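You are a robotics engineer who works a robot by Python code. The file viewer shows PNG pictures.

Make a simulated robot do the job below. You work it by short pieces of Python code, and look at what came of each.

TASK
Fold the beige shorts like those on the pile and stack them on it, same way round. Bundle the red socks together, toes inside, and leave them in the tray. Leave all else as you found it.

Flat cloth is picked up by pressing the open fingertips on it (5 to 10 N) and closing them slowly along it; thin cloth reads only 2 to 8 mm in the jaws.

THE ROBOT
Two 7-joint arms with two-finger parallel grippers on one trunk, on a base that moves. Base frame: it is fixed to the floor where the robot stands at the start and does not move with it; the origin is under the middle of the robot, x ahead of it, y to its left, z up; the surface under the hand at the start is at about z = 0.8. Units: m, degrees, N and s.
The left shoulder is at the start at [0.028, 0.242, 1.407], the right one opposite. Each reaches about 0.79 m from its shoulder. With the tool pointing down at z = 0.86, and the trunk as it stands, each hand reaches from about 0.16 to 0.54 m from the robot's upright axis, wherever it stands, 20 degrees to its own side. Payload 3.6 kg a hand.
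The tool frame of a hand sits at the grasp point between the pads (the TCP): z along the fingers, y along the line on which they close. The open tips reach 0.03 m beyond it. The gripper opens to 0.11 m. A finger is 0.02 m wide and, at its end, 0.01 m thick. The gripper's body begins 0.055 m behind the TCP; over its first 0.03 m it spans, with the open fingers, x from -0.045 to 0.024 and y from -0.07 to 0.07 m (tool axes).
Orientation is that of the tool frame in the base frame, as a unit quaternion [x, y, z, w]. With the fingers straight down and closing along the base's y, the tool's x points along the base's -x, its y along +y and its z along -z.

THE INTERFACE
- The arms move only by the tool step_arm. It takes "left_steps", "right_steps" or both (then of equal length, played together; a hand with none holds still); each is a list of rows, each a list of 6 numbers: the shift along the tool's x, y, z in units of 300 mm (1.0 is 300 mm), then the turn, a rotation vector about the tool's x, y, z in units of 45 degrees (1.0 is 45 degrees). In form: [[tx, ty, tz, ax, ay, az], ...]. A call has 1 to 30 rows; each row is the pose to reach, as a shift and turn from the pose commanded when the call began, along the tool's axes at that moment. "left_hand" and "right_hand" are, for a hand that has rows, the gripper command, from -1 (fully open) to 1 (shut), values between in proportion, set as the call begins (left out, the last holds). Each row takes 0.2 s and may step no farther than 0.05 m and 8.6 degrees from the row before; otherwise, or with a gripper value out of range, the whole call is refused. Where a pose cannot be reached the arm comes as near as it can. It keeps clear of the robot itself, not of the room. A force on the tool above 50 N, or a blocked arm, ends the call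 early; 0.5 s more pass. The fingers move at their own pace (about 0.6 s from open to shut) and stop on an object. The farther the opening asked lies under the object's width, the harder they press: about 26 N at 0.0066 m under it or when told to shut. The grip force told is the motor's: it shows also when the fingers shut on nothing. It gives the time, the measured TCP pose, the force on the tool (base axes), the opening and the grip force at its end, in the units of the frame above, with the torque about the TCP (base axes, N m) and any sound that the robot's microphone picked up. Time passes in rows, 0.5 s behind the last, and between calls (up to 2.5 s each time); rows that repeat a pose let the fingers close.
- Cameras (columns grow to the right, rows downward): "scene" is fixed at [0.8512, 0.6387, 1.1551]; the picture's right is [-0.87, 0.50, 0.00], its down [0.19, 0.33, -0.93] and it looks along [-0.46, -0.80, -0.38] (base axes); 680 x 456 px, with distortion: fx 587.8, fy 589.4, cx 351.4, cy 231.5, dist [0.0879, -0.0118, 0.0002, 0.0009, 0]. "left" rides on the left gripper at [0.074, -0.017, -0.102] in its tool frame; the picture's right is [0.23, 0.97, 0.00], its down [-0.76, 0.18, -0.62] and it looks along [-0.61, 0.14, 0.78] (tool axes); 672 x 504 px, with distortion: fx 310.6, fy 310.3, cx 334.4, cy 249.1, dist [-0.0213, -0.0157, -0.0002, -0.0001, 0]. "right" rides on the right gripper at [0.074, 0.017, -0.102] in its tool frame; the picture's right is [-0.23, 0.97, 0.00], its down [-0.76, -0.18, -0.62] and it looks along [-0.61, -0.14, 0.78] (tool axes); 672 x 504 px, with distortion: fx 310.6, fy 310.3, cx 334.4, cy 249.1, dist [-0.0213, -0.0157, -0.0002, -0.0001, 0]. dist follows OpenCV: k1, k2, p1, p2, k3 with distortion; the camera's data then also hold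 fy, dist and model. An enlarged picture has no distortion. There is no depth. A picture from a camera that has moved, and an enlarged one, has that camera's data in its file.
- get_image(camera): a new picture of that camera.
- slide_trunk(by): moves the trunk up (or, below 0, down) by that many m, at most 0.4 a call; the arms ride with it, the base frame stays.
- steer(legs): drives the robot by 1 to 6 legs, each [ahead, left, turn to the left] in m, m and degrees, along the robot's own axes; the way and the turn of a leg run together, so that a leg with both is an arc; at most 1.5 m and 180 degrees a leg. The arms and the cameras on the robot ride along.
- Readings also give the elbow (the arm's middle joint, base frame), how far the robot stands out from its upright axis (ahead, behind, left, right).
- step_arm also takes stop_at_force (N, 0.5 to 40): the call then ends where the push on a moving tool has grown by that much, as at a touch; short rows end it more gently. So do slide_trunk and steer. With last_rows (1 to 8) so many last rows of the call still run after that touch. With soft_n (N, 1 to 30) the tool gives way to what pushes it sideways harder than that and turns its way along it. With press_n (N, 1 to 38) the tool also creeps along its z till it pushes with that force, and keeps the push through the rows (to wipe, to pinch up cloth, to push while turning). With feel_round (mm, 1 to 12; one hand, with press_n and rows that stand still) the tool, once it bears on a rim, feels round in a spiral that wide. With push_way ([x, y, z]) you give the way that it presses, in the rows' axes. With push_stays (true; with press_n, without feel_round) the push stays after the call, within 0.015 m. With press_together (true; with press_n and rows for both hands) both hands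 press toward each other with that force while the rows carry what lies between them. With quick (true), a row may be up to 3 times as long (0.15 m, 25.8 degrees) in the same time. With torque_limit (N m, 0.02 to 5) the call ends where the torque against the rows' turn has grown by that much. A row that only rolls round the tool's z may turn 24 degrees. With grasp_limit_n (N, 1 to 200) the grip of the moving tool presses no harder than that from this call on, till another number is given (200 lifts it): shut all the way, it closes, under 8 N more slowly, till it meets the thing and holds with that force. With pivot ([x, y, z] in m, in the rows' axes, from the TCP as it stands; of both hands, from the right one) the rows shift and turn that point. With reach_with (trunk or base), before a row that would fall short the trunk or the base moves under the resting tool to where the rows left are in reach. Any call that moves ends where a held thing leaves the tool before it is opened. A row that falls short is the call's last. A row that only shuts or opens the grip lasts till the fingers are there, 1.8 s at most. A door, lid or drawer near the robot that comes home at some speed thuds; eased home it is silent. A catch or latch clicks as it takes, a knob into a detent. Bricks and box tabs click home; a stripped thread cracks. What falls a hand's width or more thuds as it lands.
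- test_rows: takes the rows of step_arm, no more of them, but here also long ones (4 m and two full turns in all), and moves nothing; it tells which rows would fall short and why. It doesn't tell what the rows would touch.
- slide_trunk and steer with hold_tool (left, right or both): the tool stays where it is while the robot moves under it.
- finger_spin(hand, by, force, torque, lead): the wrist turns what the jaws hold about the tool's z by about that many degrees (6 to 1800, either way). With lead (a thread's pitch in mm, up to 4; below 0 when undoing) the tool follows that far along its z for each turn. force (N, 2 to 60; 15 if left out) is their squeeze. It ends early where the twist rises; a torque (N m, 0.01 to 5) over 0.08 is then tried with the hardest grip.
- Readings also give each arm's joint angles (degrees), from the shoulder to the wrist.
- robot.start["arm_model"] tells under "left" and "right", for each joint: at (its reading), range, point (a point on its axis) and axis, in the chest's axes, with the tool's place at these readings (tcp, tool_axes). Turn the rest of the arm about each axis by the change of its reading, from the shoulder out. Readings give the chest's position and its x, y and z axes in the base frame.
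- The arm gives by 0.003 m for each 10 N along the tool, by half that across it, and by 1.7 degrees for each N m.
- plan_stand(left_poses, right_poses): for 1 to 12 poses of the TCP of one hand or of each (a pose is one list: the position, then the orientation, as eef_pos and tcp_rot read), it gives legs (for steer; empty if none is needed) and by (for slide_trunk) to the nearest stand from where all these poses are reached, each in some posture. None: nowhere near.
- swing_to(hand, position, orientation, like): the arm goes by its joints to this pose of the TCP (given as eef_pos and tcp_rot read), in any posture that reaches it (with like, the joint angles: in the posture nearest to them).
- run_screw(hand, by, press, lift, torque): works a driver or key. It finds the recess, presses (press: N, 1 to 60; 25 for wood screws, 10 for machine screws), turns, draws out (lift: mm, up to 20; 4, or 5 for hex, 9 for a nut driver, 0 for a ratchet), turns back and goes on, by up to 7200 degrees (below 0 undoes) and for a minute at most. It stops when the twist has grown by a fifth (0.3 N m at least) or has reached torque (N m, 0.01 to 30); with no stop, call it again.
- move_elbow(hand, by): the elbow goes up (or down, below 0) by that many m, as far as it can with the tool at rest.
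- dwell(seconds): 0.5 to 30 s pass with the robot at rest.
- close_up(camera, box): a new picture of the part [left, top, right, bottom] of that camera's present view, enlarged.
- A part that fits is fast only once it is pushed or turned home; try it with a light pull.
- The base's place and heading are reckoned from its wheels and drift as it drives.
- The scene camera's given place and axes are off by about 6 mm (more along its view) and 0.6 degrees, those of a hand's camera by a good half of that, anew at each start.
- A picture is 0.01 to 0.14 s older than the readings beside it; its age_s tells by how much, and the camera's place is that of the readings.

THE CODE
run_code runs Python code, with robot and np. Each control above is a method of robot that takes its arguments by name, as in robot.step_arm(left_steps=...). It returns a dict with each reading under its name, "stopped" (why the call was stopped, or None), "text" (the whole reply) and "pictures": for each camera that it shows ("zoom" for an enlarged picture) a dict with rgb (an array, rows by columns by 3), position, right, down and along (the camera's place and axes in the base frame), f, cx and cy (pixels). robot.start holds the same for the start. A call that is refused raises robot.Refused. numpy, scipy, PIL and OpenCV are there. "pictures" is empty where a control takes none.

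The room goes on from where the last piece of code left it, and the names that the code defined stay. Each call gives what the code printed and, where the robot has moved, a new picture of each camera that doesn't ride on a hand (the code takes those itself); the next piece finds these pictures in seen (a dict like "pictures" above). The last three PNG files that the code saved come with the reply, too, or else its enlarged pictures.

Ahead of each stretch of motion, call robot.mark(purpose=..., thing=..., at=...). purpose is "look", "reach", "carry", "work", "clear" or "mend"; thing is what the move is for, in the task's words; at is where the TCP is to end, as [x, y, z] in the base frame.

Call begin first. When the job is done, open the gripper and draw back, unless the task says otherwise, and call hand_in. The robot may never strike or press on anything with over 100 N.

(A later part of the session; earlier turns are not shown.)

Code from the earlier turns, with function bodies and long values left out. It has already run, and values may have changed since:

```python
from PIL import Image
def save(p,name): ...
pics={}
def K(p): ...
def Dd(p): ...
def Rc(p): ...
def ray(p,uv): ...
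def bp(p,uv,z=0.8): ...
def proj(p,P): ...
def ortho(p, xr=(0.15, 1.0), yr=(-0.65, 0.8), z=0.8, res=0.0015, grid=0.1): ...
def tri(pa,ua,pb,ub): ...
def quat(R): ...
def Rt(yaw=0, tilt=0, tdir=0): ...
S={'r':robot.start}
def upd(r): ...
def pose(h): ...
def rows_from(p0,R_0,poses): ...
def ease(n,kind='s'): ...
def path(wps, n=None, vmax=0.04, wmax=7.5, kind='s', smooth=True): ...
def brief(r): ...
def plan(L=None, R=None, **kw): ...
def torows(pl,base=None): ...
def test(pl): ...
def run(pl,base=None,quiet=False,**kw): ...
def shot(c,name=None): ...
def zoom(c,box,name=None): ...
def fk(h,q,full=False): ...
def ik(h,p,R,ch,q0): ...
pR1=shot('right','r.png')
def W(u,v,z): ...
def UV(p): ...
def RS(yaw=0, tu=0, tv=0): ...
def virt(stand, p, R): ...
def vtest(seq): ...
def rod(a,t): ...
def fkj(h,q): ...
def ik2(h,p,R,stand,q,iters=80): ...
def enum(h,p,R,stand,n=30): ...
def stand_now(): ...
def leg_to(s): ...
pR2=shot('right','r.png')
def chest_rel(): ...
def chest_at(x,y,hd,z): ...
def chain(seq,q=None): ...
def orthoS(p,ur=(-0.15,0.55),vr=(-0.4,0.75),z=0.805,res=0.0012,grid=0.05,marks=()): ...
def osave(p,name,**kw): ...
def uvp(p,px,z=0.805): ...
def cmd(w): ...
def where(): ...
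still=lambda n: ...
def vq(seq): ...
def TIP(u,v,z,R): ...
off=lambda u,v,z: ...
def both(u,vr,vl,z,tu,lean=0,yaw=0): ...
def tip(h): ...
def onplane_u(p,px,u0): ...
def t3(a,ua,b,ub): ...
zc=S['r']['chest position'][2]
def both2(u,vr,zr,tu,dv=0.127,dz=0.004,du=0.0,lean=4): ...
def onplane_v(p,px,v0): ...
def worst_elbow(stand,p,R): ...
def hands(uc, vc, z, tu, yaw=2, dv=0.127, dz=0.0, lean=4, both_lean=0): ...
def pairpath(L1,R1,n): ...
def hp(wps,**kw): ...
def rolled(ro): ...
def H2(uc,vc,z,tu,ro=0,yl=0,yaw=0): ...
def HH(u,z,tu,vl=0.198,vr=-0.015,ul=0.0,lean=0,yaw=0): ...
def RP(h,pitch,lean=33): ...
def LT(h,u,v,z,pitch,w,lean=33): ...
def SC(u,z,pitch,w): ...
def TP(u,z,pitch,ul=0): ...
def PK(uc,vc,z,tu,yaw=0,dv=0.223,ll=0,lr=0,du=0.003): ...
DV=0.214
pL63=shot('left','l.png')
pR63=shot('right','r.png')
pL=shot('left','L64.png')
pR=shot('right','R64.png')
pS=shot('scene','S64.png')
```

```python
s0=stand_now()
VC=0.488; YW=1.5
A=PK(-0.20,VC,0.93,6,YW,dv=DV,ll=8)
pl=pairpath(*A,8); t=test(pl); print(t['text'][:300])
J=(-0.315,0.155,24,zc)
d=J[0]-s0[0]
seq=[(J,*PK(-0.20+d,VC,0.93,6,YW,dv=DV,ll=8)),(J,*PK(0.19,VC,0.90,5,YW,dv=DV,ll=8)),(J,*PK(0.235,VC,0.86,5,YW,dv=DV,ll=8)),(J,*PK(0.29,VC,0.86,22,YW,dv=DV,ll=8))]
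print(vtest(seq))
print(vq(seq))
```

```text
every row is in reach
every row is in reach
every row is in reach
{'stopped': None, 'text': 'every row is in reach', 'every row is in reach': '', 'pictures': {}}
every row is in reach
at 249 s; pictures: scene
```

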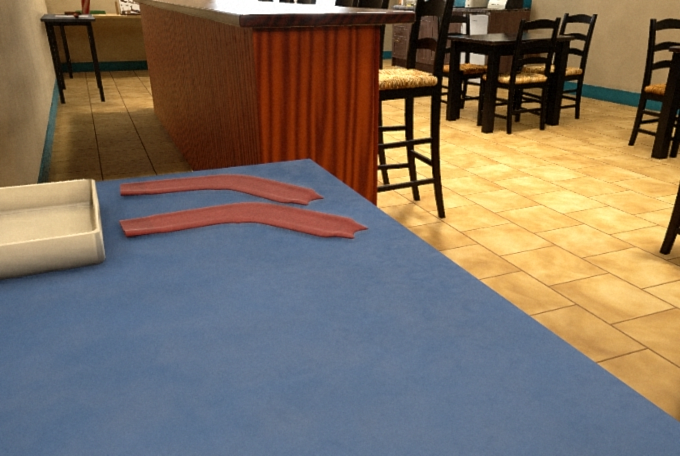

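```python
robot.mark(purpose='carry',thing='beige shorts',at=[float(x) for x in PK(0.235,VC,0.86,5,YW,dv=DV,ll=8)[0][0]])
mid=PK(-0.198,0.481,1.03,10,YW+1,dv=DV,ll=7)
pl=pairpath(*A,8)
r=run(pl)
print(UV(S['r']['left_elbow']), tip('left'), tip('right'))
pL=shot('left','L65.png'); pR=shot('right','R65.png')
```

```text
{'clock': 251.5, 'stopped': None, 'robot x, y, heading': [-0.1305, 0.466, 17.0], 'chest position': [-0.0813, 0.4788, 1.1874]}
left pos [0.357, 0.8427, 0.9593] F [0.0, -0.8, -1.1] w 0.0094 g 21.9 q [107.9, 34.2, -111.6, 85.5, 114.5, -86.7, -34.9] el [0.082, 0.9411, 1.2192]
right pos [0.3358, 0.6344, 0.9598] F [0.1, 0.4, -0.9] w 0.0109 g 18.5 q [111.7, 0.8, -114.3, 81.7, 124.9, -82.6, 32.5] el [0.2941, 0.363, 1.2451]
left err mm [ 1.1 -0.4 -0.2] deg 0.4
right err mm [ 1.2  0.1 -0. ] deg 0.3
[[-0.48752366  0.65713491]] [-0.20014473  0.5946149   0.92973636] [-0.19737099  0.38124183  0.92997835]
at 252 s; pictures: scene, L65.png, R65.png
```

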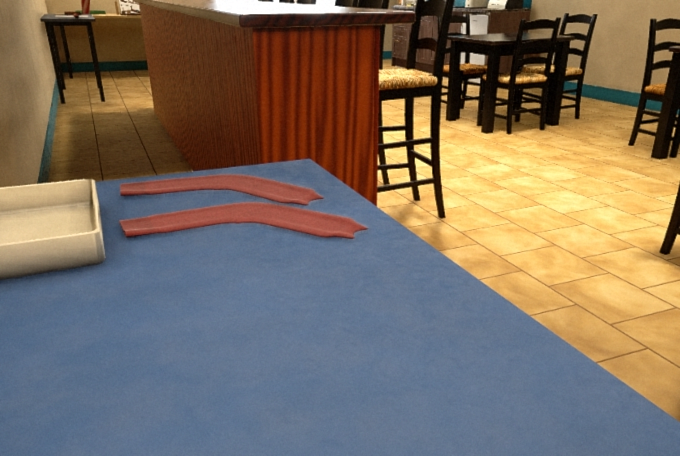

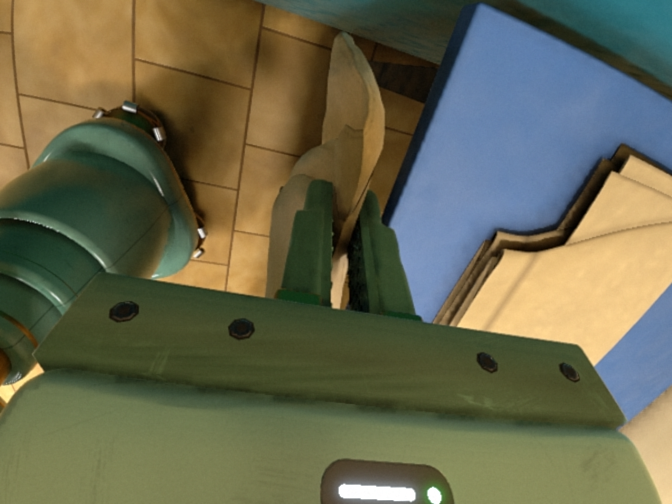

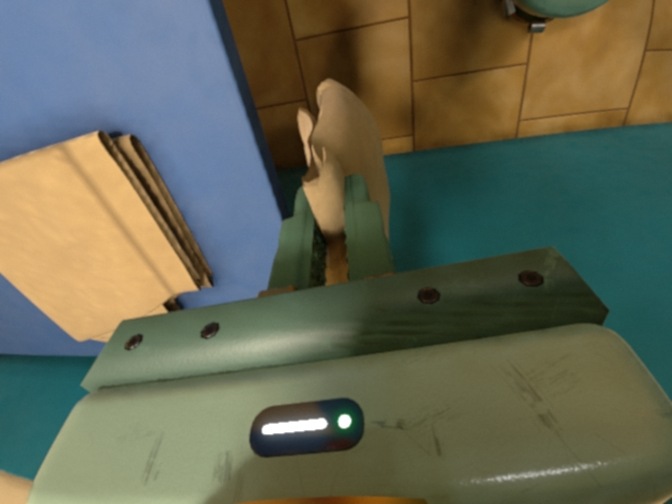

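```python
J=(-0.315,0.160,23.5,zc)
print(vq([(J,*PK(0.235,VC,0.86,5,YW,dv=DV,ll=8)),(J,*PK(0.29,VC,0.86,22,YW,dv=DV,ll=8))]))
leg=leg_to(J); print(leg)
r=upd(robot.steer(legs=[leg])); brief(r)
print(stand_now(),UV(S['r']['left_elbow']), tip('left'), tip('right'))
pL=shot('left','L66.png'); pR=shot('right','R66.png')
```

```text
every row is in reach
[0.30210303098331726, -0.13248482571621858, 0.0]
{'clock': 256.3, 'stopped': None, 'robot x, y, heading': [0.1949, 0.4162, 16.7], 'chest position': [0.2465, 0.4329, 1.1874]}
left pos [0.6855, 0.7953, 0.9591] F [-0.1, -0.7, 0.0] w 0.0094 g 21.2 q [107.9, 34.2, -111.6, 85.5, 114.6, -86.8, -34.9] el [0.4101, 0.8941, 1.2189]
right pos [0.6636, 0.5871, 0.9599] F [-0.1, 0.0, -1.0] w 0.0113 g 19.4 q [111.6, 1.0, -114.1, 81.6, 125.2, -82.6, 32.2] el [0.621, 0.315, 1.2441]
(np.float64(-0.31592902708379467), np.float64(0.14838968914950573), 23.2, 1.1874) [[-0.15621218  0.64757901]] [0.13156992 0.58474144 0.9295372 ] [0.13341599 0.3714141  0.93005127]
at 257 s; pictures: scene, L66.png, R66.png
```

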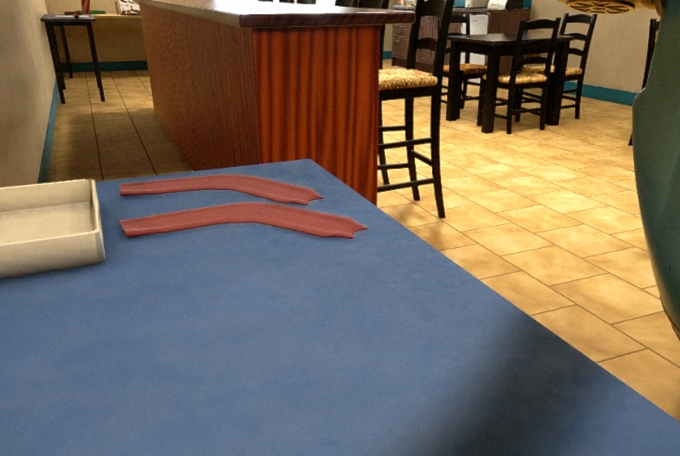

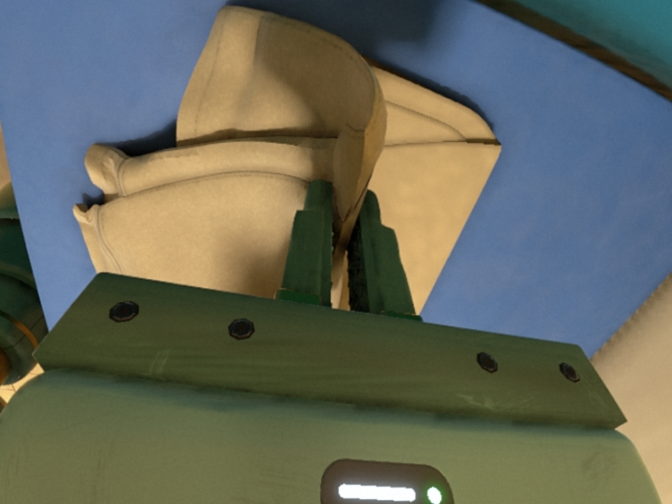

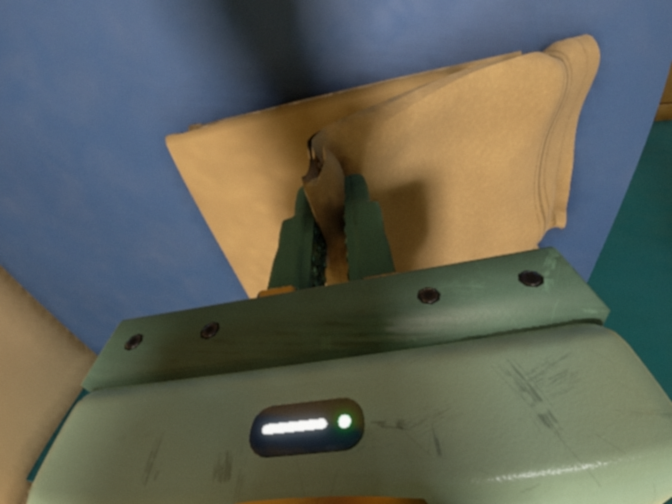

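```python
for z in (0.83,0.835):
    print(z,'L far left',uvp(pL,[(501,146),(420,316)],z).tolist())
    print(z,'R far right',uvp(pR,[(166,137),(247,296),(520,52)],z).tolist())
print('waist R',uvp(pR,[(595,40),(565,226)],0.82).tolist(),'L',uvp(pL,[(75,208),(87,150),(222,8)],0.82).tolist())
print(t3(pL,(75,208),pR,(565,226)))
osave(pR,'oR.png',ur=(-0.15,0.35),vr=(0.25,0.75),z=0.835,res=0.0007)
osave(pL,'oL.png',ur=(-0.15,0.35),vr=(0.25,0.75),z=0.835,res=0.0007)
```

```text
0.83 L far left [[0.2778, 0.62], [0.2837, 0.4302]]
0.83 R far right [[0.2761, 0.3515], [0.2823, 0.5401], [0.0185, 0.3416]]
0.835 L far left [[0.274, 0.6204], [0.2798, 0.4346]]
0.835 R far right [[0.2724, 0.3503], [0.2784, 0.5348], [0.0204, 0.3407]]
waist R [[-0.0308, 0.3432], [-0.0432, 0.49]] L [[-0.0476, 0.4973], [-0.0327, 0.5472], [0.0548, 0.6555]]
([-0.049, 0.495, 0.815], np.float64(0.0037))
at 257 s; pictures: oR.png, oL.png
```

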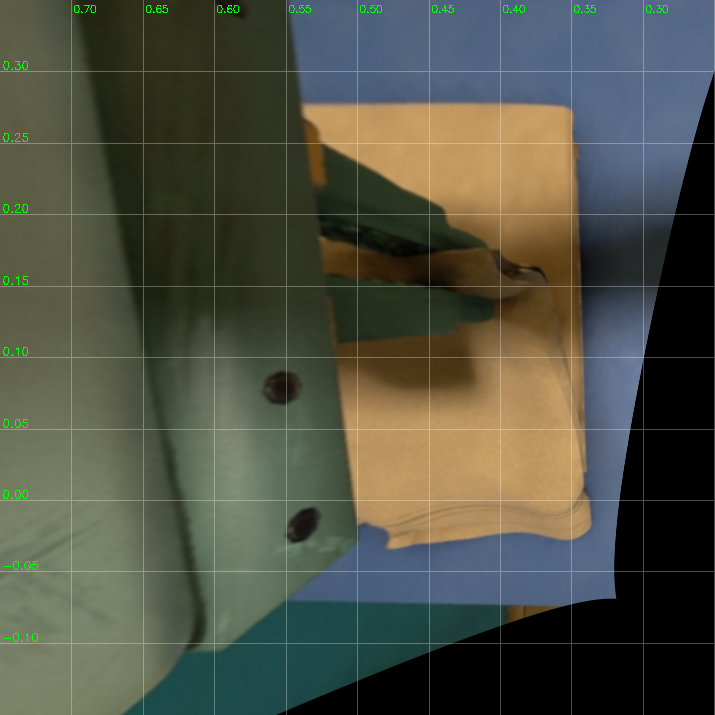

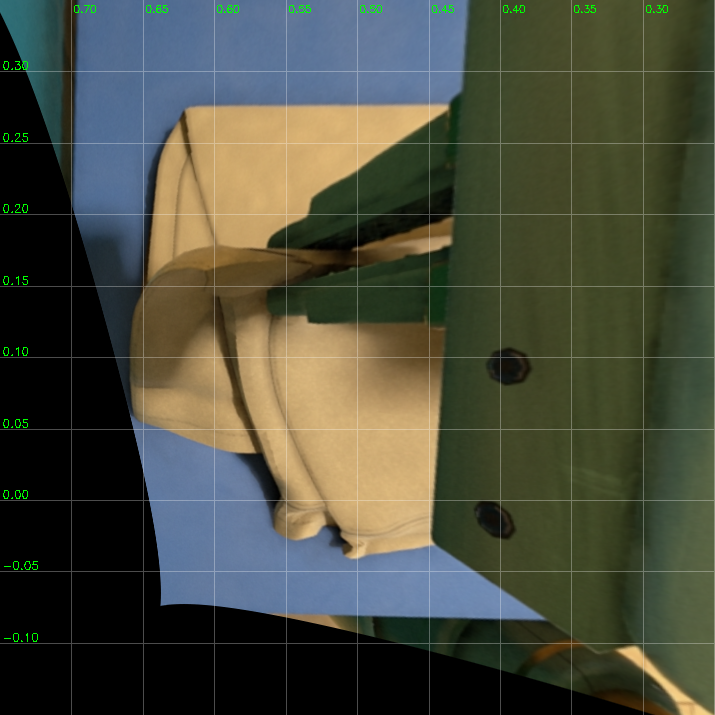

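```python
VC=0.483; YW=1.0
B=PK(0.228,VC,0.862,5,YW,dv=DV,ll=8)
pl=pairpath(*B,9); t=test(pl)
if 'every row' in t['text']:
    r=run(pl)
    print(UV(S['r']['left_elbow']), tip('left'), tip('right'))
    pL=shot('left','L67.png'); pR=shot('right','R67.png')
```

```text
every row is in reach
{'clock': 259.7, 'stopped': None, 'robot x, y, heading': [0.1947, 0.4162, 16.7], 'chest position': [0.2452, 0.4332, 1.1875]}
left pos [0.781, 0.7898, 0.8926] F [-0.9, 0.0, -0.1] w 0.0094 g 21.5 q [93.1, 11.4, -105.4, 40.1, 114.7, -84.5, -57.1] el [0.481, 0.7919, 1.1481]
right pos [0.7581, 0.5814, 0.892] F [-0.9, 0.5, 0.8] w 0.0113 g 19.4 q [97.1, -2.5, -112.5, 52.3, 122.0, -83.6, 11.0] el [0.619, 0.3348, 1.1661]
left err mm [-1.   0.3  1. ] deg 0.3
right err mm [-0.8  0.4  0.1] deg 0.3
[[-0.07419857  0.55406207]] [0.22679859 0.59017797 0.86302323] [0.22758858 0.37619962 0.86211643]
at 260 s; pictures: scene, L67.png, R67.png
```

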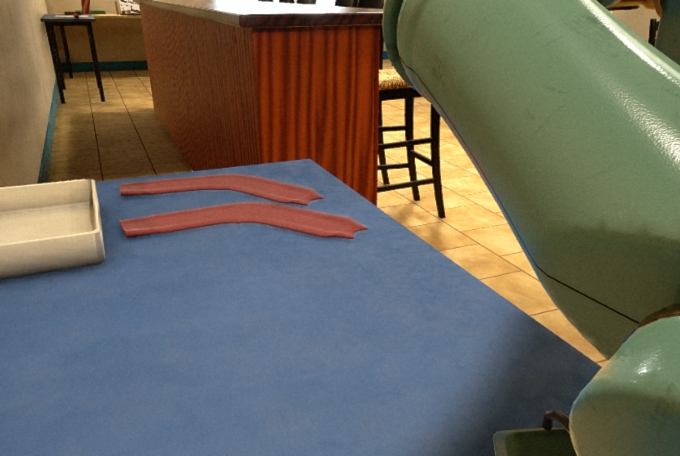

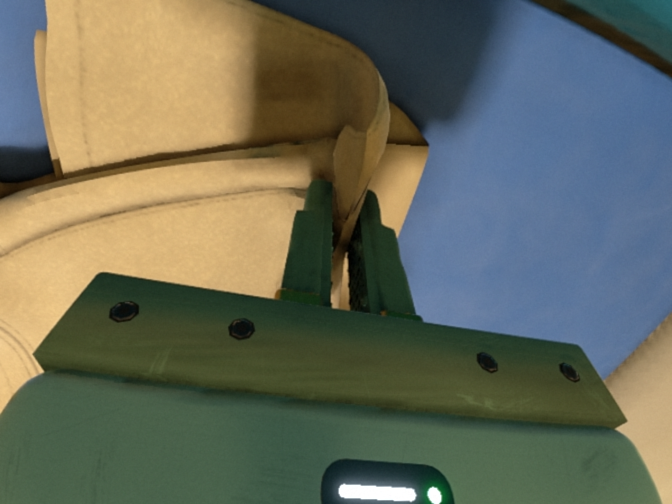

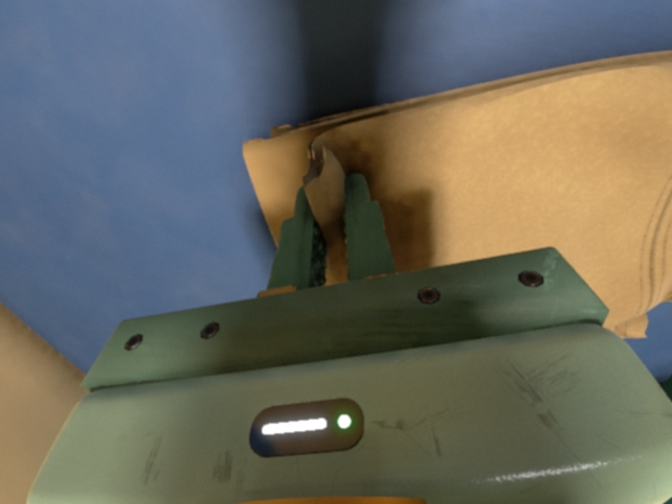

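```python
for z in (0.835,0.845):
    print(z,'R',uvp(pR,[(243,143),(645,337),(660,303),(671,50)],z).tolist())
    print(z,'L',uvp(pL,[(428,146),(46,5),(62,172),(36,32)],z).tolist())
osave(pR,'oR.png',ur=(-0.05,0.35),vr=(0.28,0.72),z=0.843,res=0.0006)
osave(pL,'oL.png',ur=(-0.05,0.35),vr=(0.28,0.72),z=0.843,res=0.0006)
```

```text
0.835 R [[0.2736, 0.3487], [0.0135, 0.5519], [0.0187, 0.5101], [0.0737, 0.3402]]
0.835 L [[0.2755, 0.6206], [0.0929, 0.6436], [0.0909, 0.5697], [0.0878, 0.6324]]
0.845 R [[0.2689, 0.3458], [0.0253, 0.5361], [0.0301, 0.497], [0.0817, 0.3378]]
0.845 L [[0.2707, 0.622], [0.0991, 0.6436], [0.0972, 0.5741], [0.0943, 0.6331]]
at 260 s; pictures: oR.png, oL.png
```

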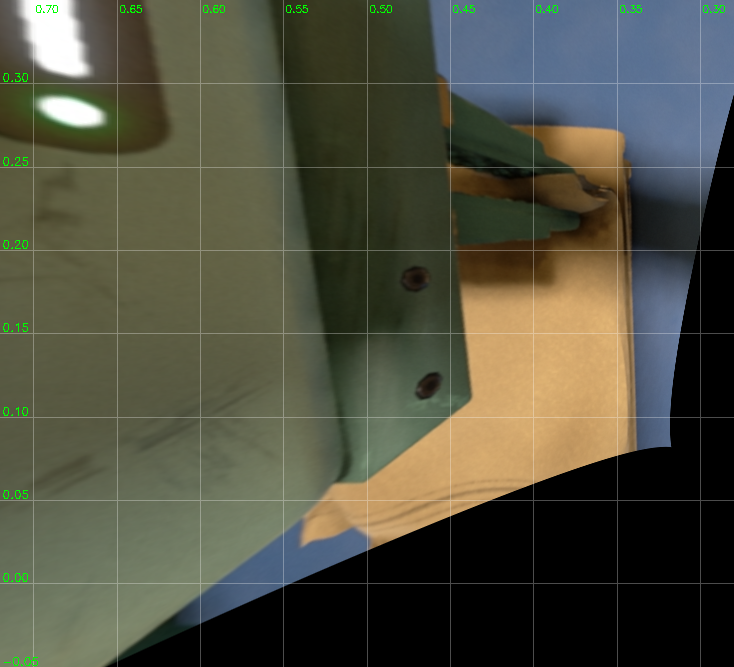

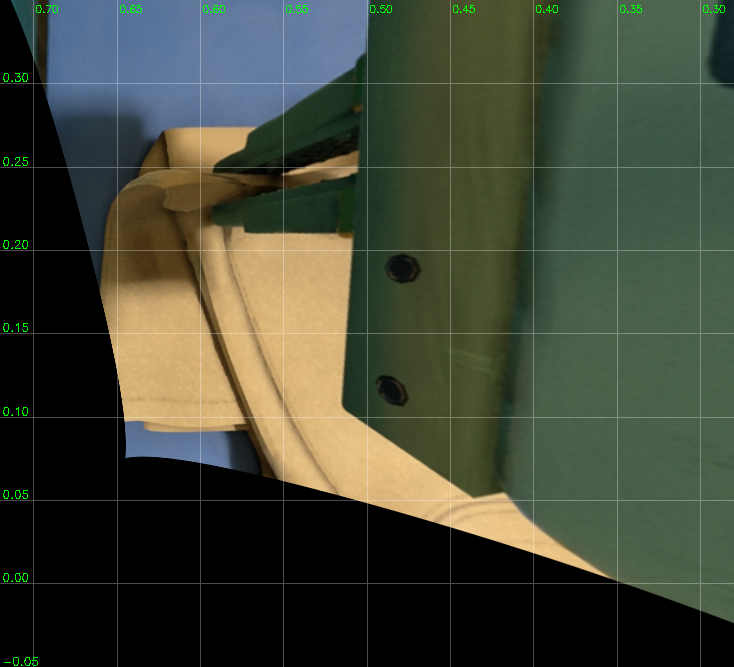

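```python
C1=PK(0.245,VC,0.866,9,YW,dv=DV,ll=8)
C2=PK(0.285,VC,0.864,18,YW,dv=DV,ll=8)
robot.mark(purpose='work',thing='beige shorts',at=[float(x) for x in C2[0][0]])
pl=plan(L=[C1[0],C2[0]],R=[C1[1],C2[1]],n=8)
pl={h:[pose(h)]*2+pl[h] for h in pl}
t=test(pl)
if 'every row' in t['text']:
    r=run(pl,left_hand=cmd(0.04),right_hand=cmd(0.04),grasp_limit_n=25)
    print(UV(S['r']['left_elbow']), tip('left'), tip('right'))
    pL=shot('left','L68.png'); pR=shot('right','R68.png')
```

```text
every row is in reach
{'clock': 262.7, 'stopped': None, 'robot x, y, heading': [0.1947, 0.4162, 16.7], 'chest position': [0.2454, 0.4331, 1.1875]}
left pos [0.8323, 0.7837, 0.8918] F [-0.2, -0.3, 0.2] w 0.0406 g 0.2 q [90.4, 6.5, -102.3, 29.5, 107.2, -69.1, -66.8] el [0.4881, 0.766, 1.1348]
right pos [0.8095, 0.5751, 0.8925] F [-0.5, -0.2, 0.6] w 0.0402 g 0.1 q [98.0, -4.2, -118.1, 48.7, 111.6, -75.8, 10.3] el [0.615, 0.342, 1.169]
left err mm [ 0.3 -0.1 -0.4] deg 0.1
right err mm [ 0.6 -0.1 -0. ] deg 0.3
[[-0.06421224  0.52913231]] [0.28492191 0.58991952 0.8635454 ] [0.28587098 0.37611283 0.8639271 ]
at 263 s; pictures: scene, L68.png, R68.png
```

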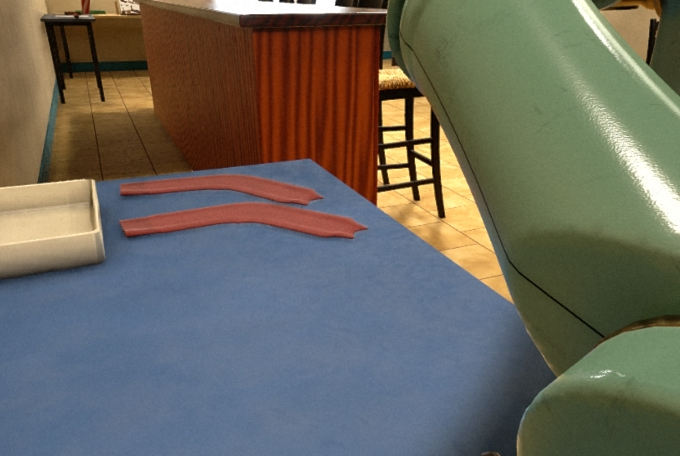

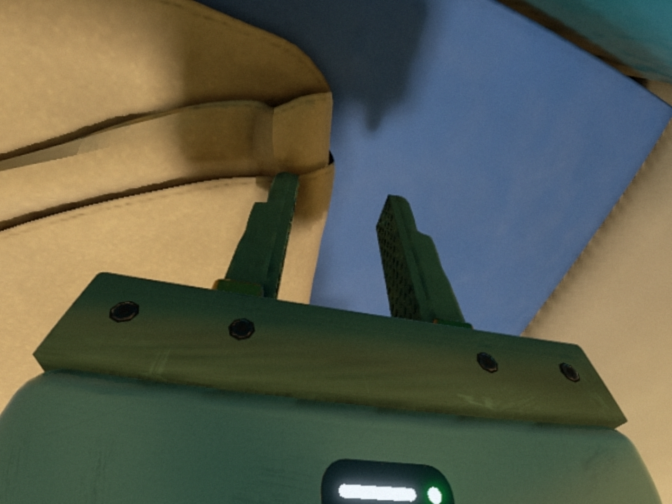

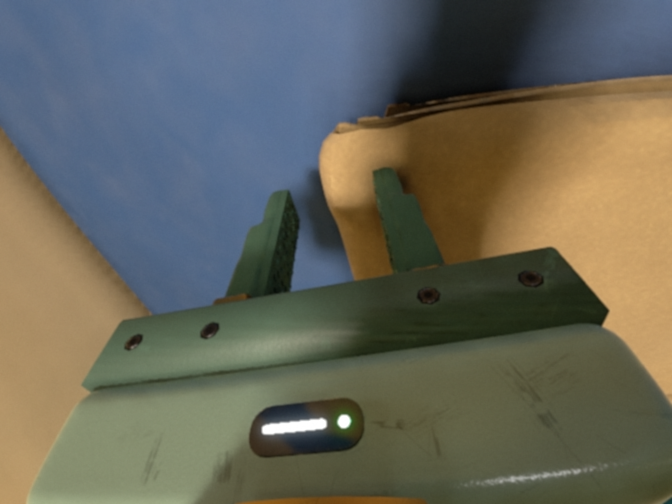

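```python
L1=TIP(0.26,0.585,0.915,RS(-90,16,8)); L2=TIP(0.02,0.575,1.04,RS(-90,12,4))
R1=TIP(0.26,0.37,0.915,RS(90,16,0)); R2=TIP(0.02,0.33,1.04,RS(90,12,0))
st=stand_now()
print(worst_elbow(st,*L2))
pl=plan(L=[L1,L2],R=[R1,R2]); t=test(pl); print(len(pl['left']))
if 'every row' in t['text']:
    robot.mark(purpose='clear',thing='beige shorts',at=[float(x) for x in L2[0]])
    r=run(pl)
    print(UV(S['r']['left_elbow']), tip('left'), tip('right'))
    pL=shot('left','L69.png'); pR=shot('right','R69.png')
```

```text
0.7029358946596902
every row is in reach
11
{'clock': 266.1, 'stopped': None, 'robot x, y, heading': [0.1947, 0.4162, 16.7], 'chest position': [0.2452, 0.4334, 1.1866]}
left pos [0.5708, 0.8002, 1.0693] F [-0.4, -0.2, 0.3] w 0.0406 g 0.1 q [127.2, 56.6, -111.2, 117.1, 122.9, -93.7, -26.4] el [0.2919, 0.956, 1.2681]
right pos [0.5413, 0.5597, 1.0686] F [0.1, 0.0, 0.4] w 0.0402 g 0.1 q [135.2, 0.5, -108.7, 108.1, 135.3, -83.9, 55.7] el [0.571, 0.3039, 1.363]
left err mm [ 0.3 -0.5  0. ] deg 0.3
right err mm [-1.7  0.4 -0.7] deg 0.3
[[-0.28065965  0.69570049]] [0.02033559 0.57457714 1.04003392] [0.01837506 0.3302459  1.03928534]
at 266 s; pictures: scene, L69.png, R69.png
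```

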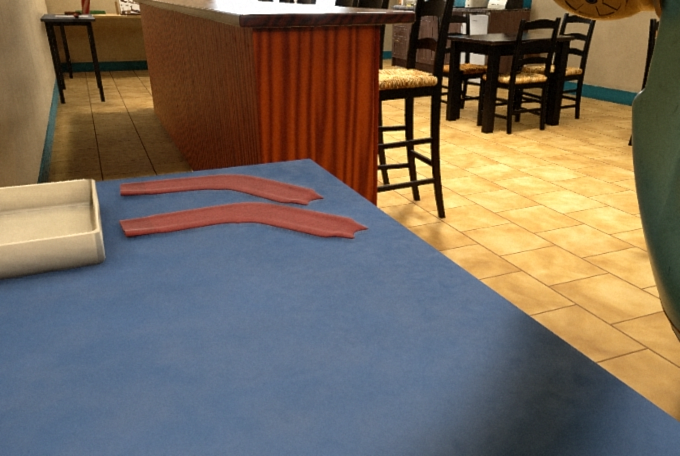

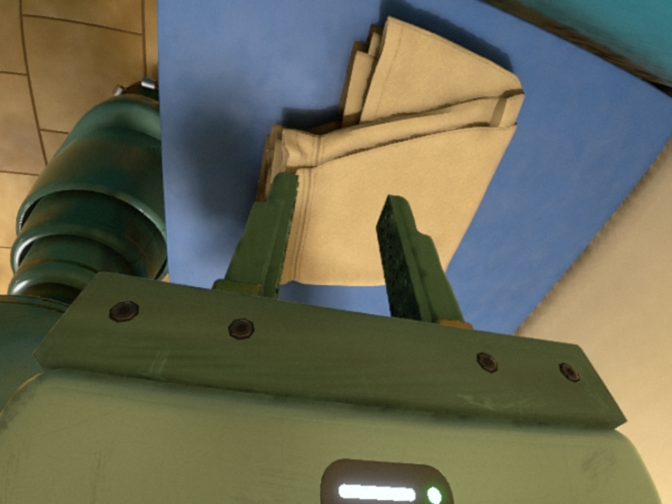

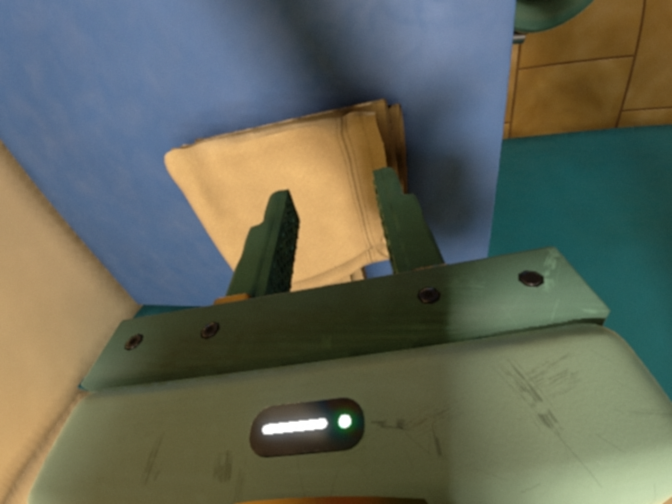

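```python
print(S['r']['text'][:200], [k for k in S['r'] if 'sound' in k])
zL=zoom('left',(240,0,560,300),'zL.png'); zR=zoom('right',(150,80,430,300),'zR.png')
a=orthoS(pL,ur=(-0.05,0.35),vr=(0.28,0.72),z=0.843,res=0.0007); b=orthoS(pR,ur=(-0.05,0.35),vr=(0.28,0.72),z=0.843,res=0.0007)
Image.fromarray(np.hstack([a,b])).save('o.png')
```

```text
clock: 266.1
left_eef_pos: [0.5708, 0.8002, 1.0693]
left_tcp_rot: [0.74, 0.664, 0.096, 0.055]
left_contact_force: [-0.4, -0.2, 0.3]
left_wrist_torque: [0.03, -0.04, 0.0]
left_gripper_width: 0.0406
lef []
at 266 s; pictures: zL.png, zR.png, o.png
```

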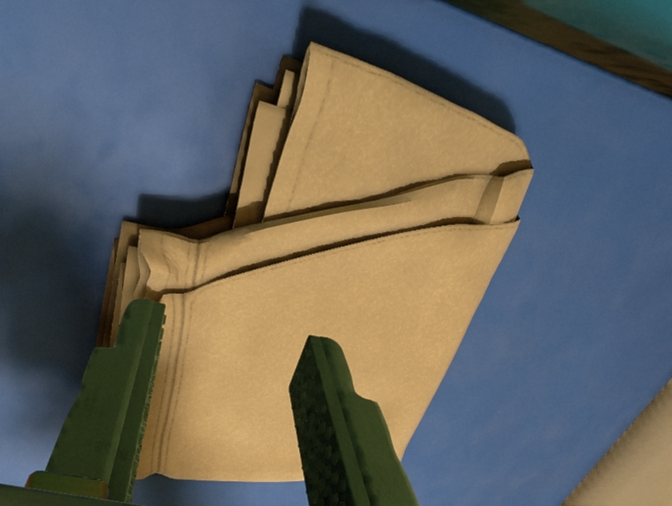

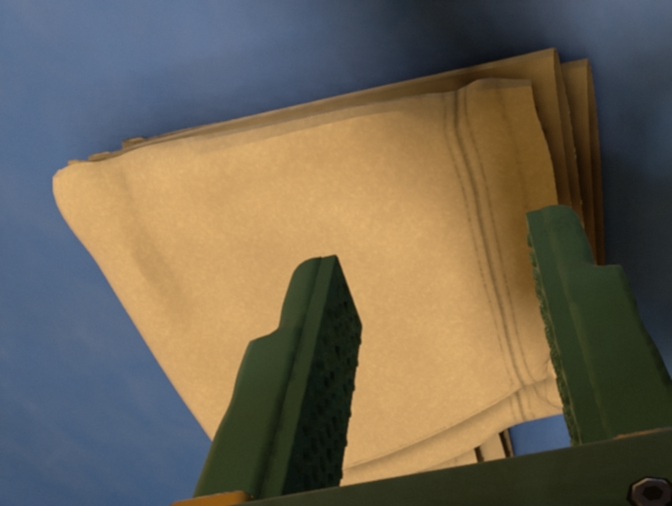

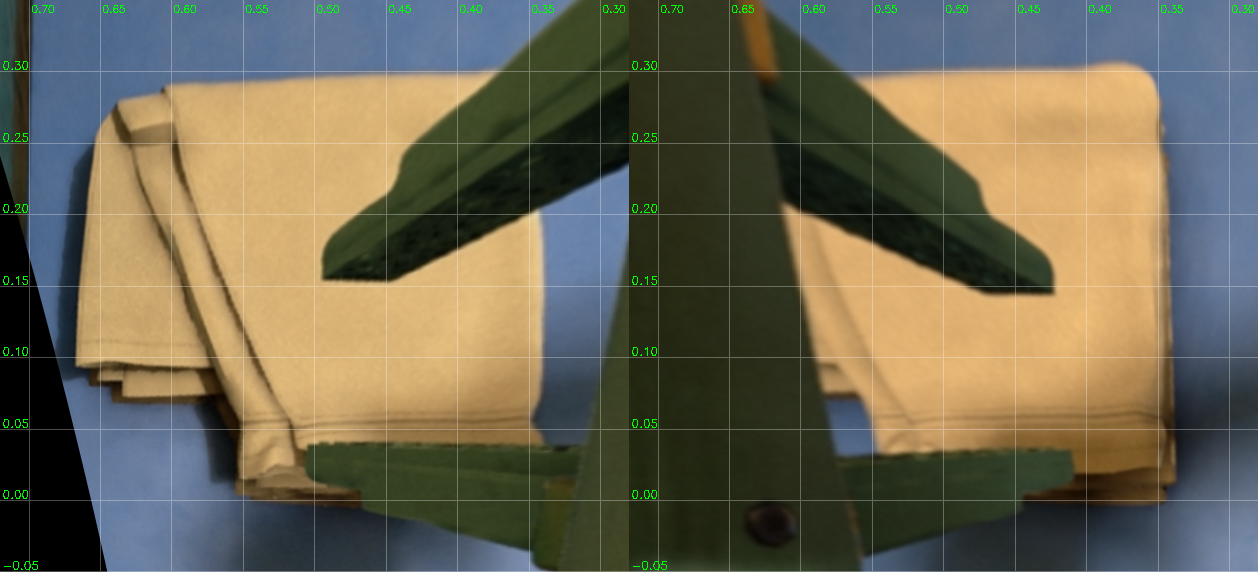

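```python
zS=zoom('scene',(100,130,390,280),'zS.png')
a=orthoS(zS,ur=(-0.15,0.45),vr=(-0.85,-0.25),z=0.805,res=0.001)
b=orthoS(pics['right'],ur=(-0.15,0.45),vr=(-0.85,-0.25),z=0.805,res=0.001)
Image.fromarray(np.hstack([a,b])).save('o.png')
a=orthoS(pR1,ur=(-0.15,0.45),vr=(-0.85,-0.25),z=0.805,res=0.001)
b=orthoS(pR2,ur=(-0.15,0.45),vr=(-0.85,-0.25),z=0.805,res=0.001)
Image.fromarray(np.hstack([a,b])).save('o2.png')
print('counter base',uvp(pS,[(152,78),(175,130),(193,168)],0.0))
print('table corner',uvp(pS,[(310,159),(376,203)],0.802))
print('stool legs',uvp(pS,[(442,217),(386,180)],0.0))
```

```text
counter base [[-0.4776 -8.3867]
 [-0.3037 -4.9513]
 [-0.2475 -3.6728]]
table corner [[-0.1148 -0.7875]
 [-0.1242 -0.4584]]
stool legs [[-1.3473 -2.1541]
 [-1.3685 -2.8923]]
at 266 s; pictures: zS.png, o.png, o2.png
```

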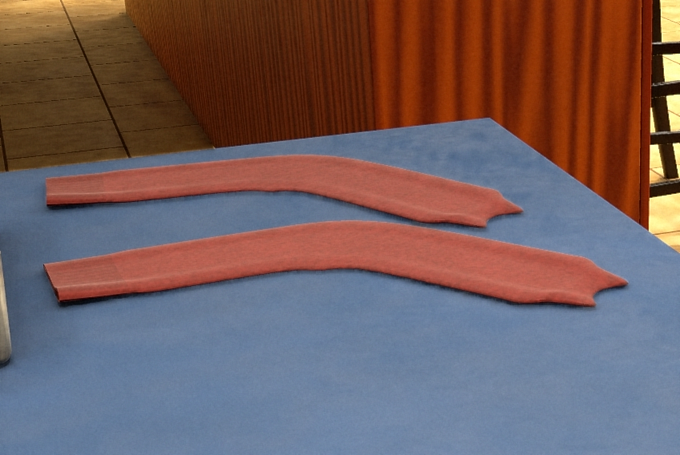

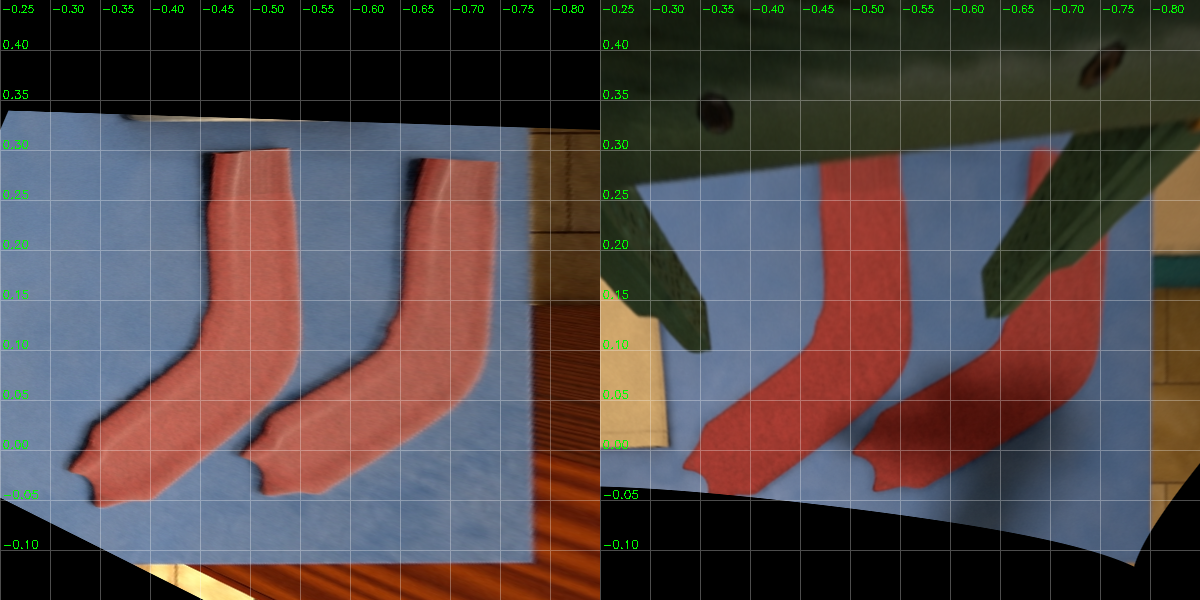

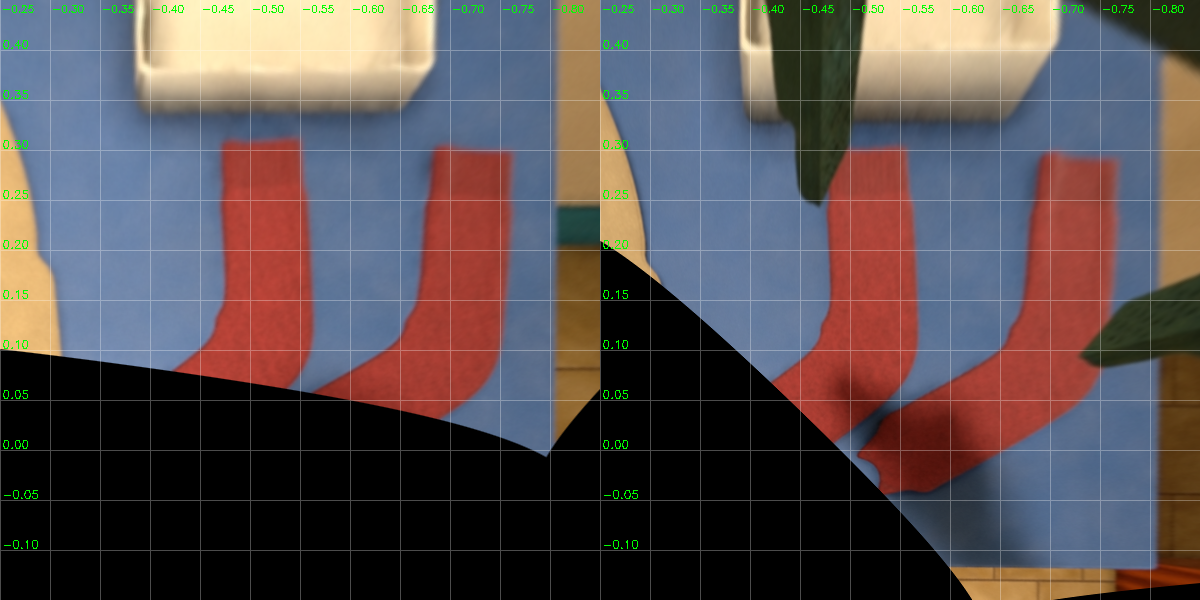

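```python
def rel(pts,st):
    a=np.radians(st[2]); M=np.array([[np.cos(a),np.sin(a)],[-np.sin(a),np.cos(a)]])
    d=(np.array(pts)-np.array(st[:2]))@M.T
    return [(round(float(np.hypot(*x)),3),round(float(np.degrees(np.arctan2(x[1],x[0]))))) for x in d]
s63=(-0.6453,0.1611,23.5)
print('wheels L63',rel(uvp(pL63,[(70,64),(155,200),(125,150)],0.08),s63))
print('wheel R63',rel(uvp(pR63,[(592,28),(650,15)],0.08),s63))
print('leg left',uvp(pL63,[(290,30)],0.0))
save(pics['right'],'a.png'); save(pR2,'b.png'); save(pR1,'c.png')
```

```text
wheels L63 [(0.275, 63), (0.258, -51), (0.153, -5)]
wheel R63 [(0.286, 59), (0.277, 89)]
leg left [[-0.0377  0.6676]]
at 266 s; pictures: a.png, b.png, c.png
```

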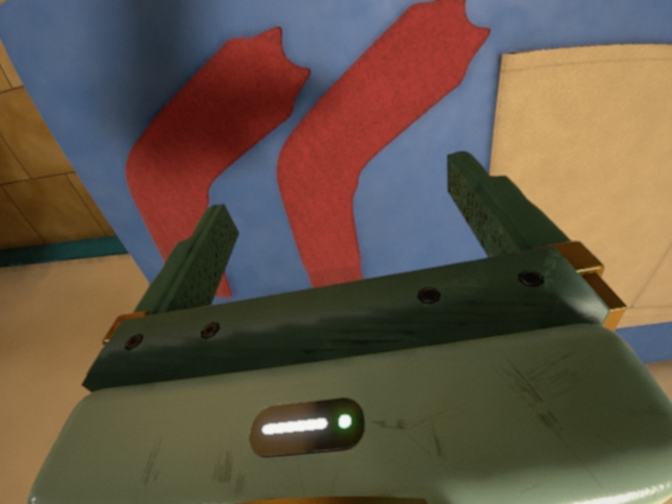

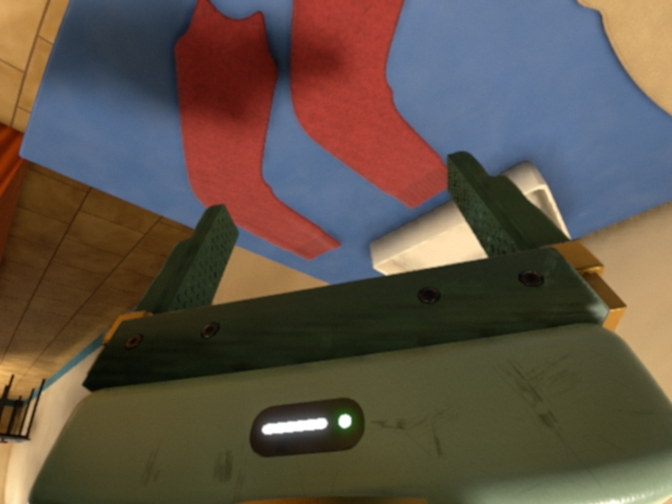

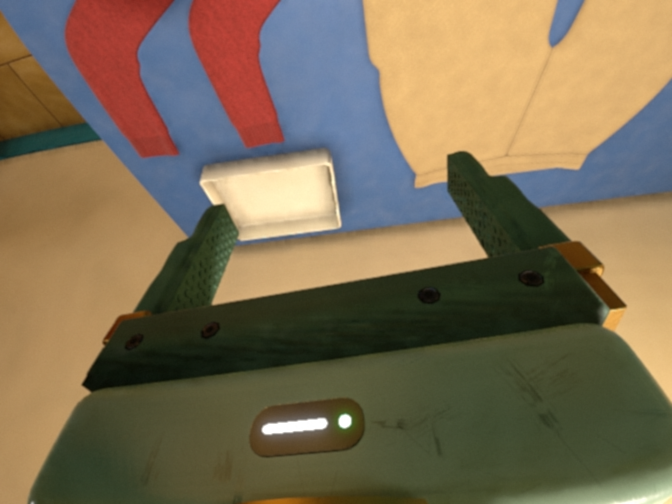

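```python
def RH(h,head,tilt=0):
    # closing along 'head' (deg from +u); tips tilted toward head by tilt
    a=np.radians(head); return RS((-90 if h=='left' else 90)+head,tilt*np.cos(a),tilt*np.sin(a))
def one(h,st,poses):
    pl={h:[virt(st,*p) for p in poses]}
    return robot.test_rows(**torows(pl))['text'][:420]
for K in [(-0.32,-0.44,5,zc),(-0.31,-0.45,12,zc)]:
    print(K)
    seq=[(K,TIP(-0.012,-0.535,0.90,RH('left',-60)),TIP(0.275,-0.724,0.90,RH('right',-7))),
         (K,TIP(-0.012,-0.535,0.802,RH('left',-60,5)),TIP(0.275,-0.724,0.802,RH('right',-7,-5))),
         (K,TIP(-0.02,-0.45,0.88,RH('left',-56)),TIP(0.27,-0.62,0.88,RH('right',-2))),
         (K,TIP(-0.02,-0.37,0.81,RH('left',-52)),TIP(0.265,-0.515,0.81,RH('right',3))),
         (K,TIP(-0.02,-0.37,0.81,RH('left',-52)),TIP(0.29,-0.515,0.82,RH('right',3,10)))]
    print('pair',vq(seq)[:400])
    print('F left',one('left',K,[TIP(-0.03,-0.36,0.9,RH('left',-52,10)),TIP(-0.03,-0.36,0.802,RH('left',-52,30)),TIP(0.02,-0.42,0.85,RH('left',-52,0)),TIP(0.05,-0.46,0.83,RH('left',-52,-40))]))
    print('F right',one('right',K,[TIP(0.06,-0.5,0.9,RH('right',-20,10)),TIP(0.06,-0.5,0.802,RH('right',-20,30)),TIP(0.12,-0.52,0.86,RH('right',0,0)),TIP(0.16,-0.52,0.85,RH('right',0,-30))]))
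    print('tray',one('right',K,[TIP(0.2,-0.52,0.95,RH('right',0,10)),TIP(0.43,-0.52,0.92,RH('right',0,30)),TIP(0.43,-0.52,0.82,RH('right',0,25))]))
```

```text
(-0.32, -0.44, 5, 1.1893)
pair every row is in reach
F left left hand would fall short: row 1, 2, 3, 4 (row 1: the arm would meet the other arm; short by 0.085 m and 10.0 degrees; no clear posture reaches the last pose from here; it does with the base -0.071 m ahead and -0.071 to the left and the trunk moved by -0.15; it does with the tool turned by [-26.0, -6.0, 14.0] degrees about the base axes; with reach_with the robot looks for a place from which the rows are in reach)
F right every row is in reach
tray right hand would fall short: row 3 (row 3: the arm is stretched; short by 0.009 m and 0.0 degrees; the last pose is in reach with the trunk moved by -0.1 m; with reach_with the robot looks for a place from which the rows are in reach)
(-0.31, -0.45, 12, 1.1893)
pair every row is in reach
F left left hand would fall short: row 1, 2, 3, 4 (row 1: the arm would meet the other arm; short by 0.109 m and 14.0 degrees; no clear posture reaches the last pose from here; it does with the base 0.0 m ahead and -0.1 to the left and the trunk moved by -0.3; it does with the tool turned by [-27.0, -2.0, 14.0] degrees about the base axes; with reach_with the robot looks for a place from which the rows are in reach)
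F right every row is in reach
tray every row is in reach
at 266 s; pictures: scene
```

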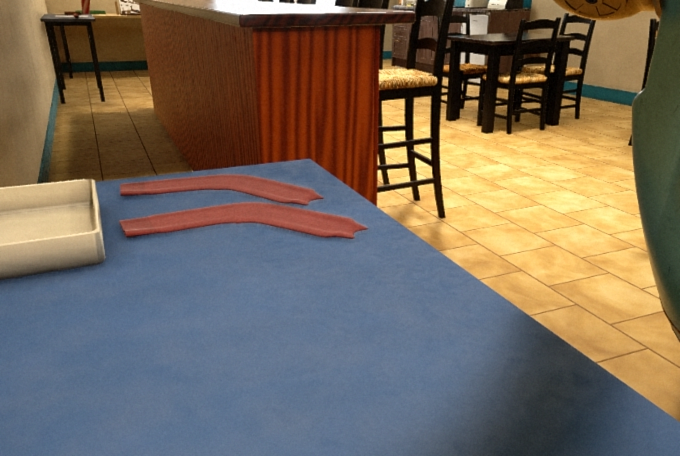

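```python
K=(-0.315,-0.45,10,zc)
park=TIP(0.15,-0.72,1.0,RH('right',0,0))
seq=[(K,l,park) for l in [TIP(-0.03,-0.36,0.9,RH('left',-52,10)),TIP(-0.03,-0.36,0.802,RH('left',-52,30)),TIP(0.02,-0.42,0.85,RH('left',-52,0)),TIP(0.05,-0.46,0.83,RH('left',-52,-40))]]
print(vq(seq)[:500])
seq=[(K,TIP(-0.012,-0.535,0.90,RH('left',-60)),TIP(0.275,-0.724,0.90,RH('right',-7))),
         (K,TIP(-0.012,-0.535,0.802,RH('left',-60,5)),TIP(0.275,-0.724,0.802,RH('right',-7,-5))),
         (K,TIP(-0.02,-0.45,0.88,RH('left',-56)),TIP(0.27,-0.62,0.88,RH('right',-2))),
         (K,TIP(-0.02,-0.37,0.81,RH('left',-52)),TIP(0.265,-0.515,0.81,RH('right',3))),
         (K,TIP(-0.02,-0.37,0.81,RH('left',-52)),TIP(0.29,-0.515,0.82,RH('right',3,10)))]
print('pair',vq(seq)[:400])
print(leg_to(K))
```

```text
left hand would fall short: row 4 (row 4: joint 2 at its end (1 is at the shoulder); short by 0.012 m and 7.0 degrees; no clear posture reaches the last pose from here; it does with the base 0.0 m ahead and -0.1 to the left and the trunk moved by -0.3; it does with the tool turned by [-21.0, -21.0, 0.0] degrees about the base axes; with reach_with the robot looks for a place from which the rows are in reach)
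pair every row is in reach
[-0.1702420094225835, -0.5750216629083785, -13.2]
at 266 s; pictures: scene
```

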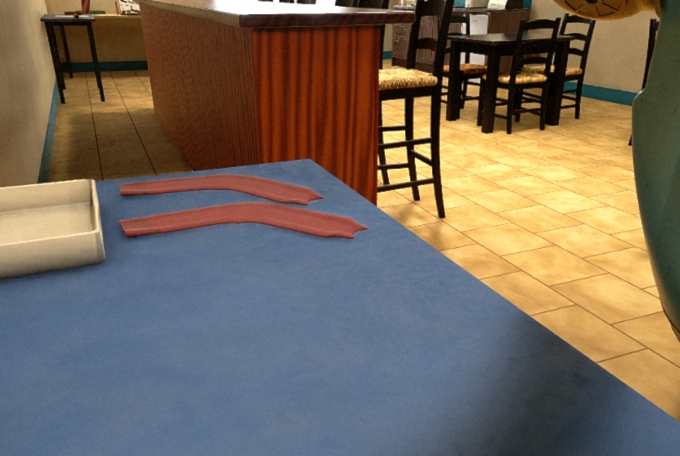

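```python
K=(-0.322,-0.445,10,zc)
robot.mark(purpose='reach',thing='red socks',at=[float(x) for x in W(0.275,-0.724,0.83)])
r=upd(robot.steer(legs=[leg_to(K)])); brief(r)
print(stand_now(), tip('left'), tip('right'))
pL=shot('left','L70.png'); pR=shot('right','R70.png')
```

```text
{'clock': 270.1, 'stopped': None, 'robot x, y, heading': [0.1213, -0.1817, 3.8], 'chest position': [0.1756, -0.1739, 1.1864]}
left pos [0.5757, 0.1093, 1.0695] F [-0.2, 0.1, 0.4] w 0.0406 g 0.0 q [127.3, 56.6, -111.2, 117.2, 123.0, -93.7, -26.3] el [0.3387, 0.3239, 1.2678]
right pos [0.4923, -0.1184, 1.0684] F [0.3, -0.1, 0.6] w 0.0402 g 0.1 q [135.2, 0.6, -108.7, 108.2, 135.2, -83.8, 55.7] el [0.4638, -0.3741, 1.3631]
(np.float64(-0.32137171414976), np.float64(-0.45399867989284387), 10.3, 1.1864) [ 0.10374234 -0.11282224  1.04023616] [ 0.04629495 -0.35052147  1.03908541]
at 270 s; pictures: scene, L70.png, R70.png
```

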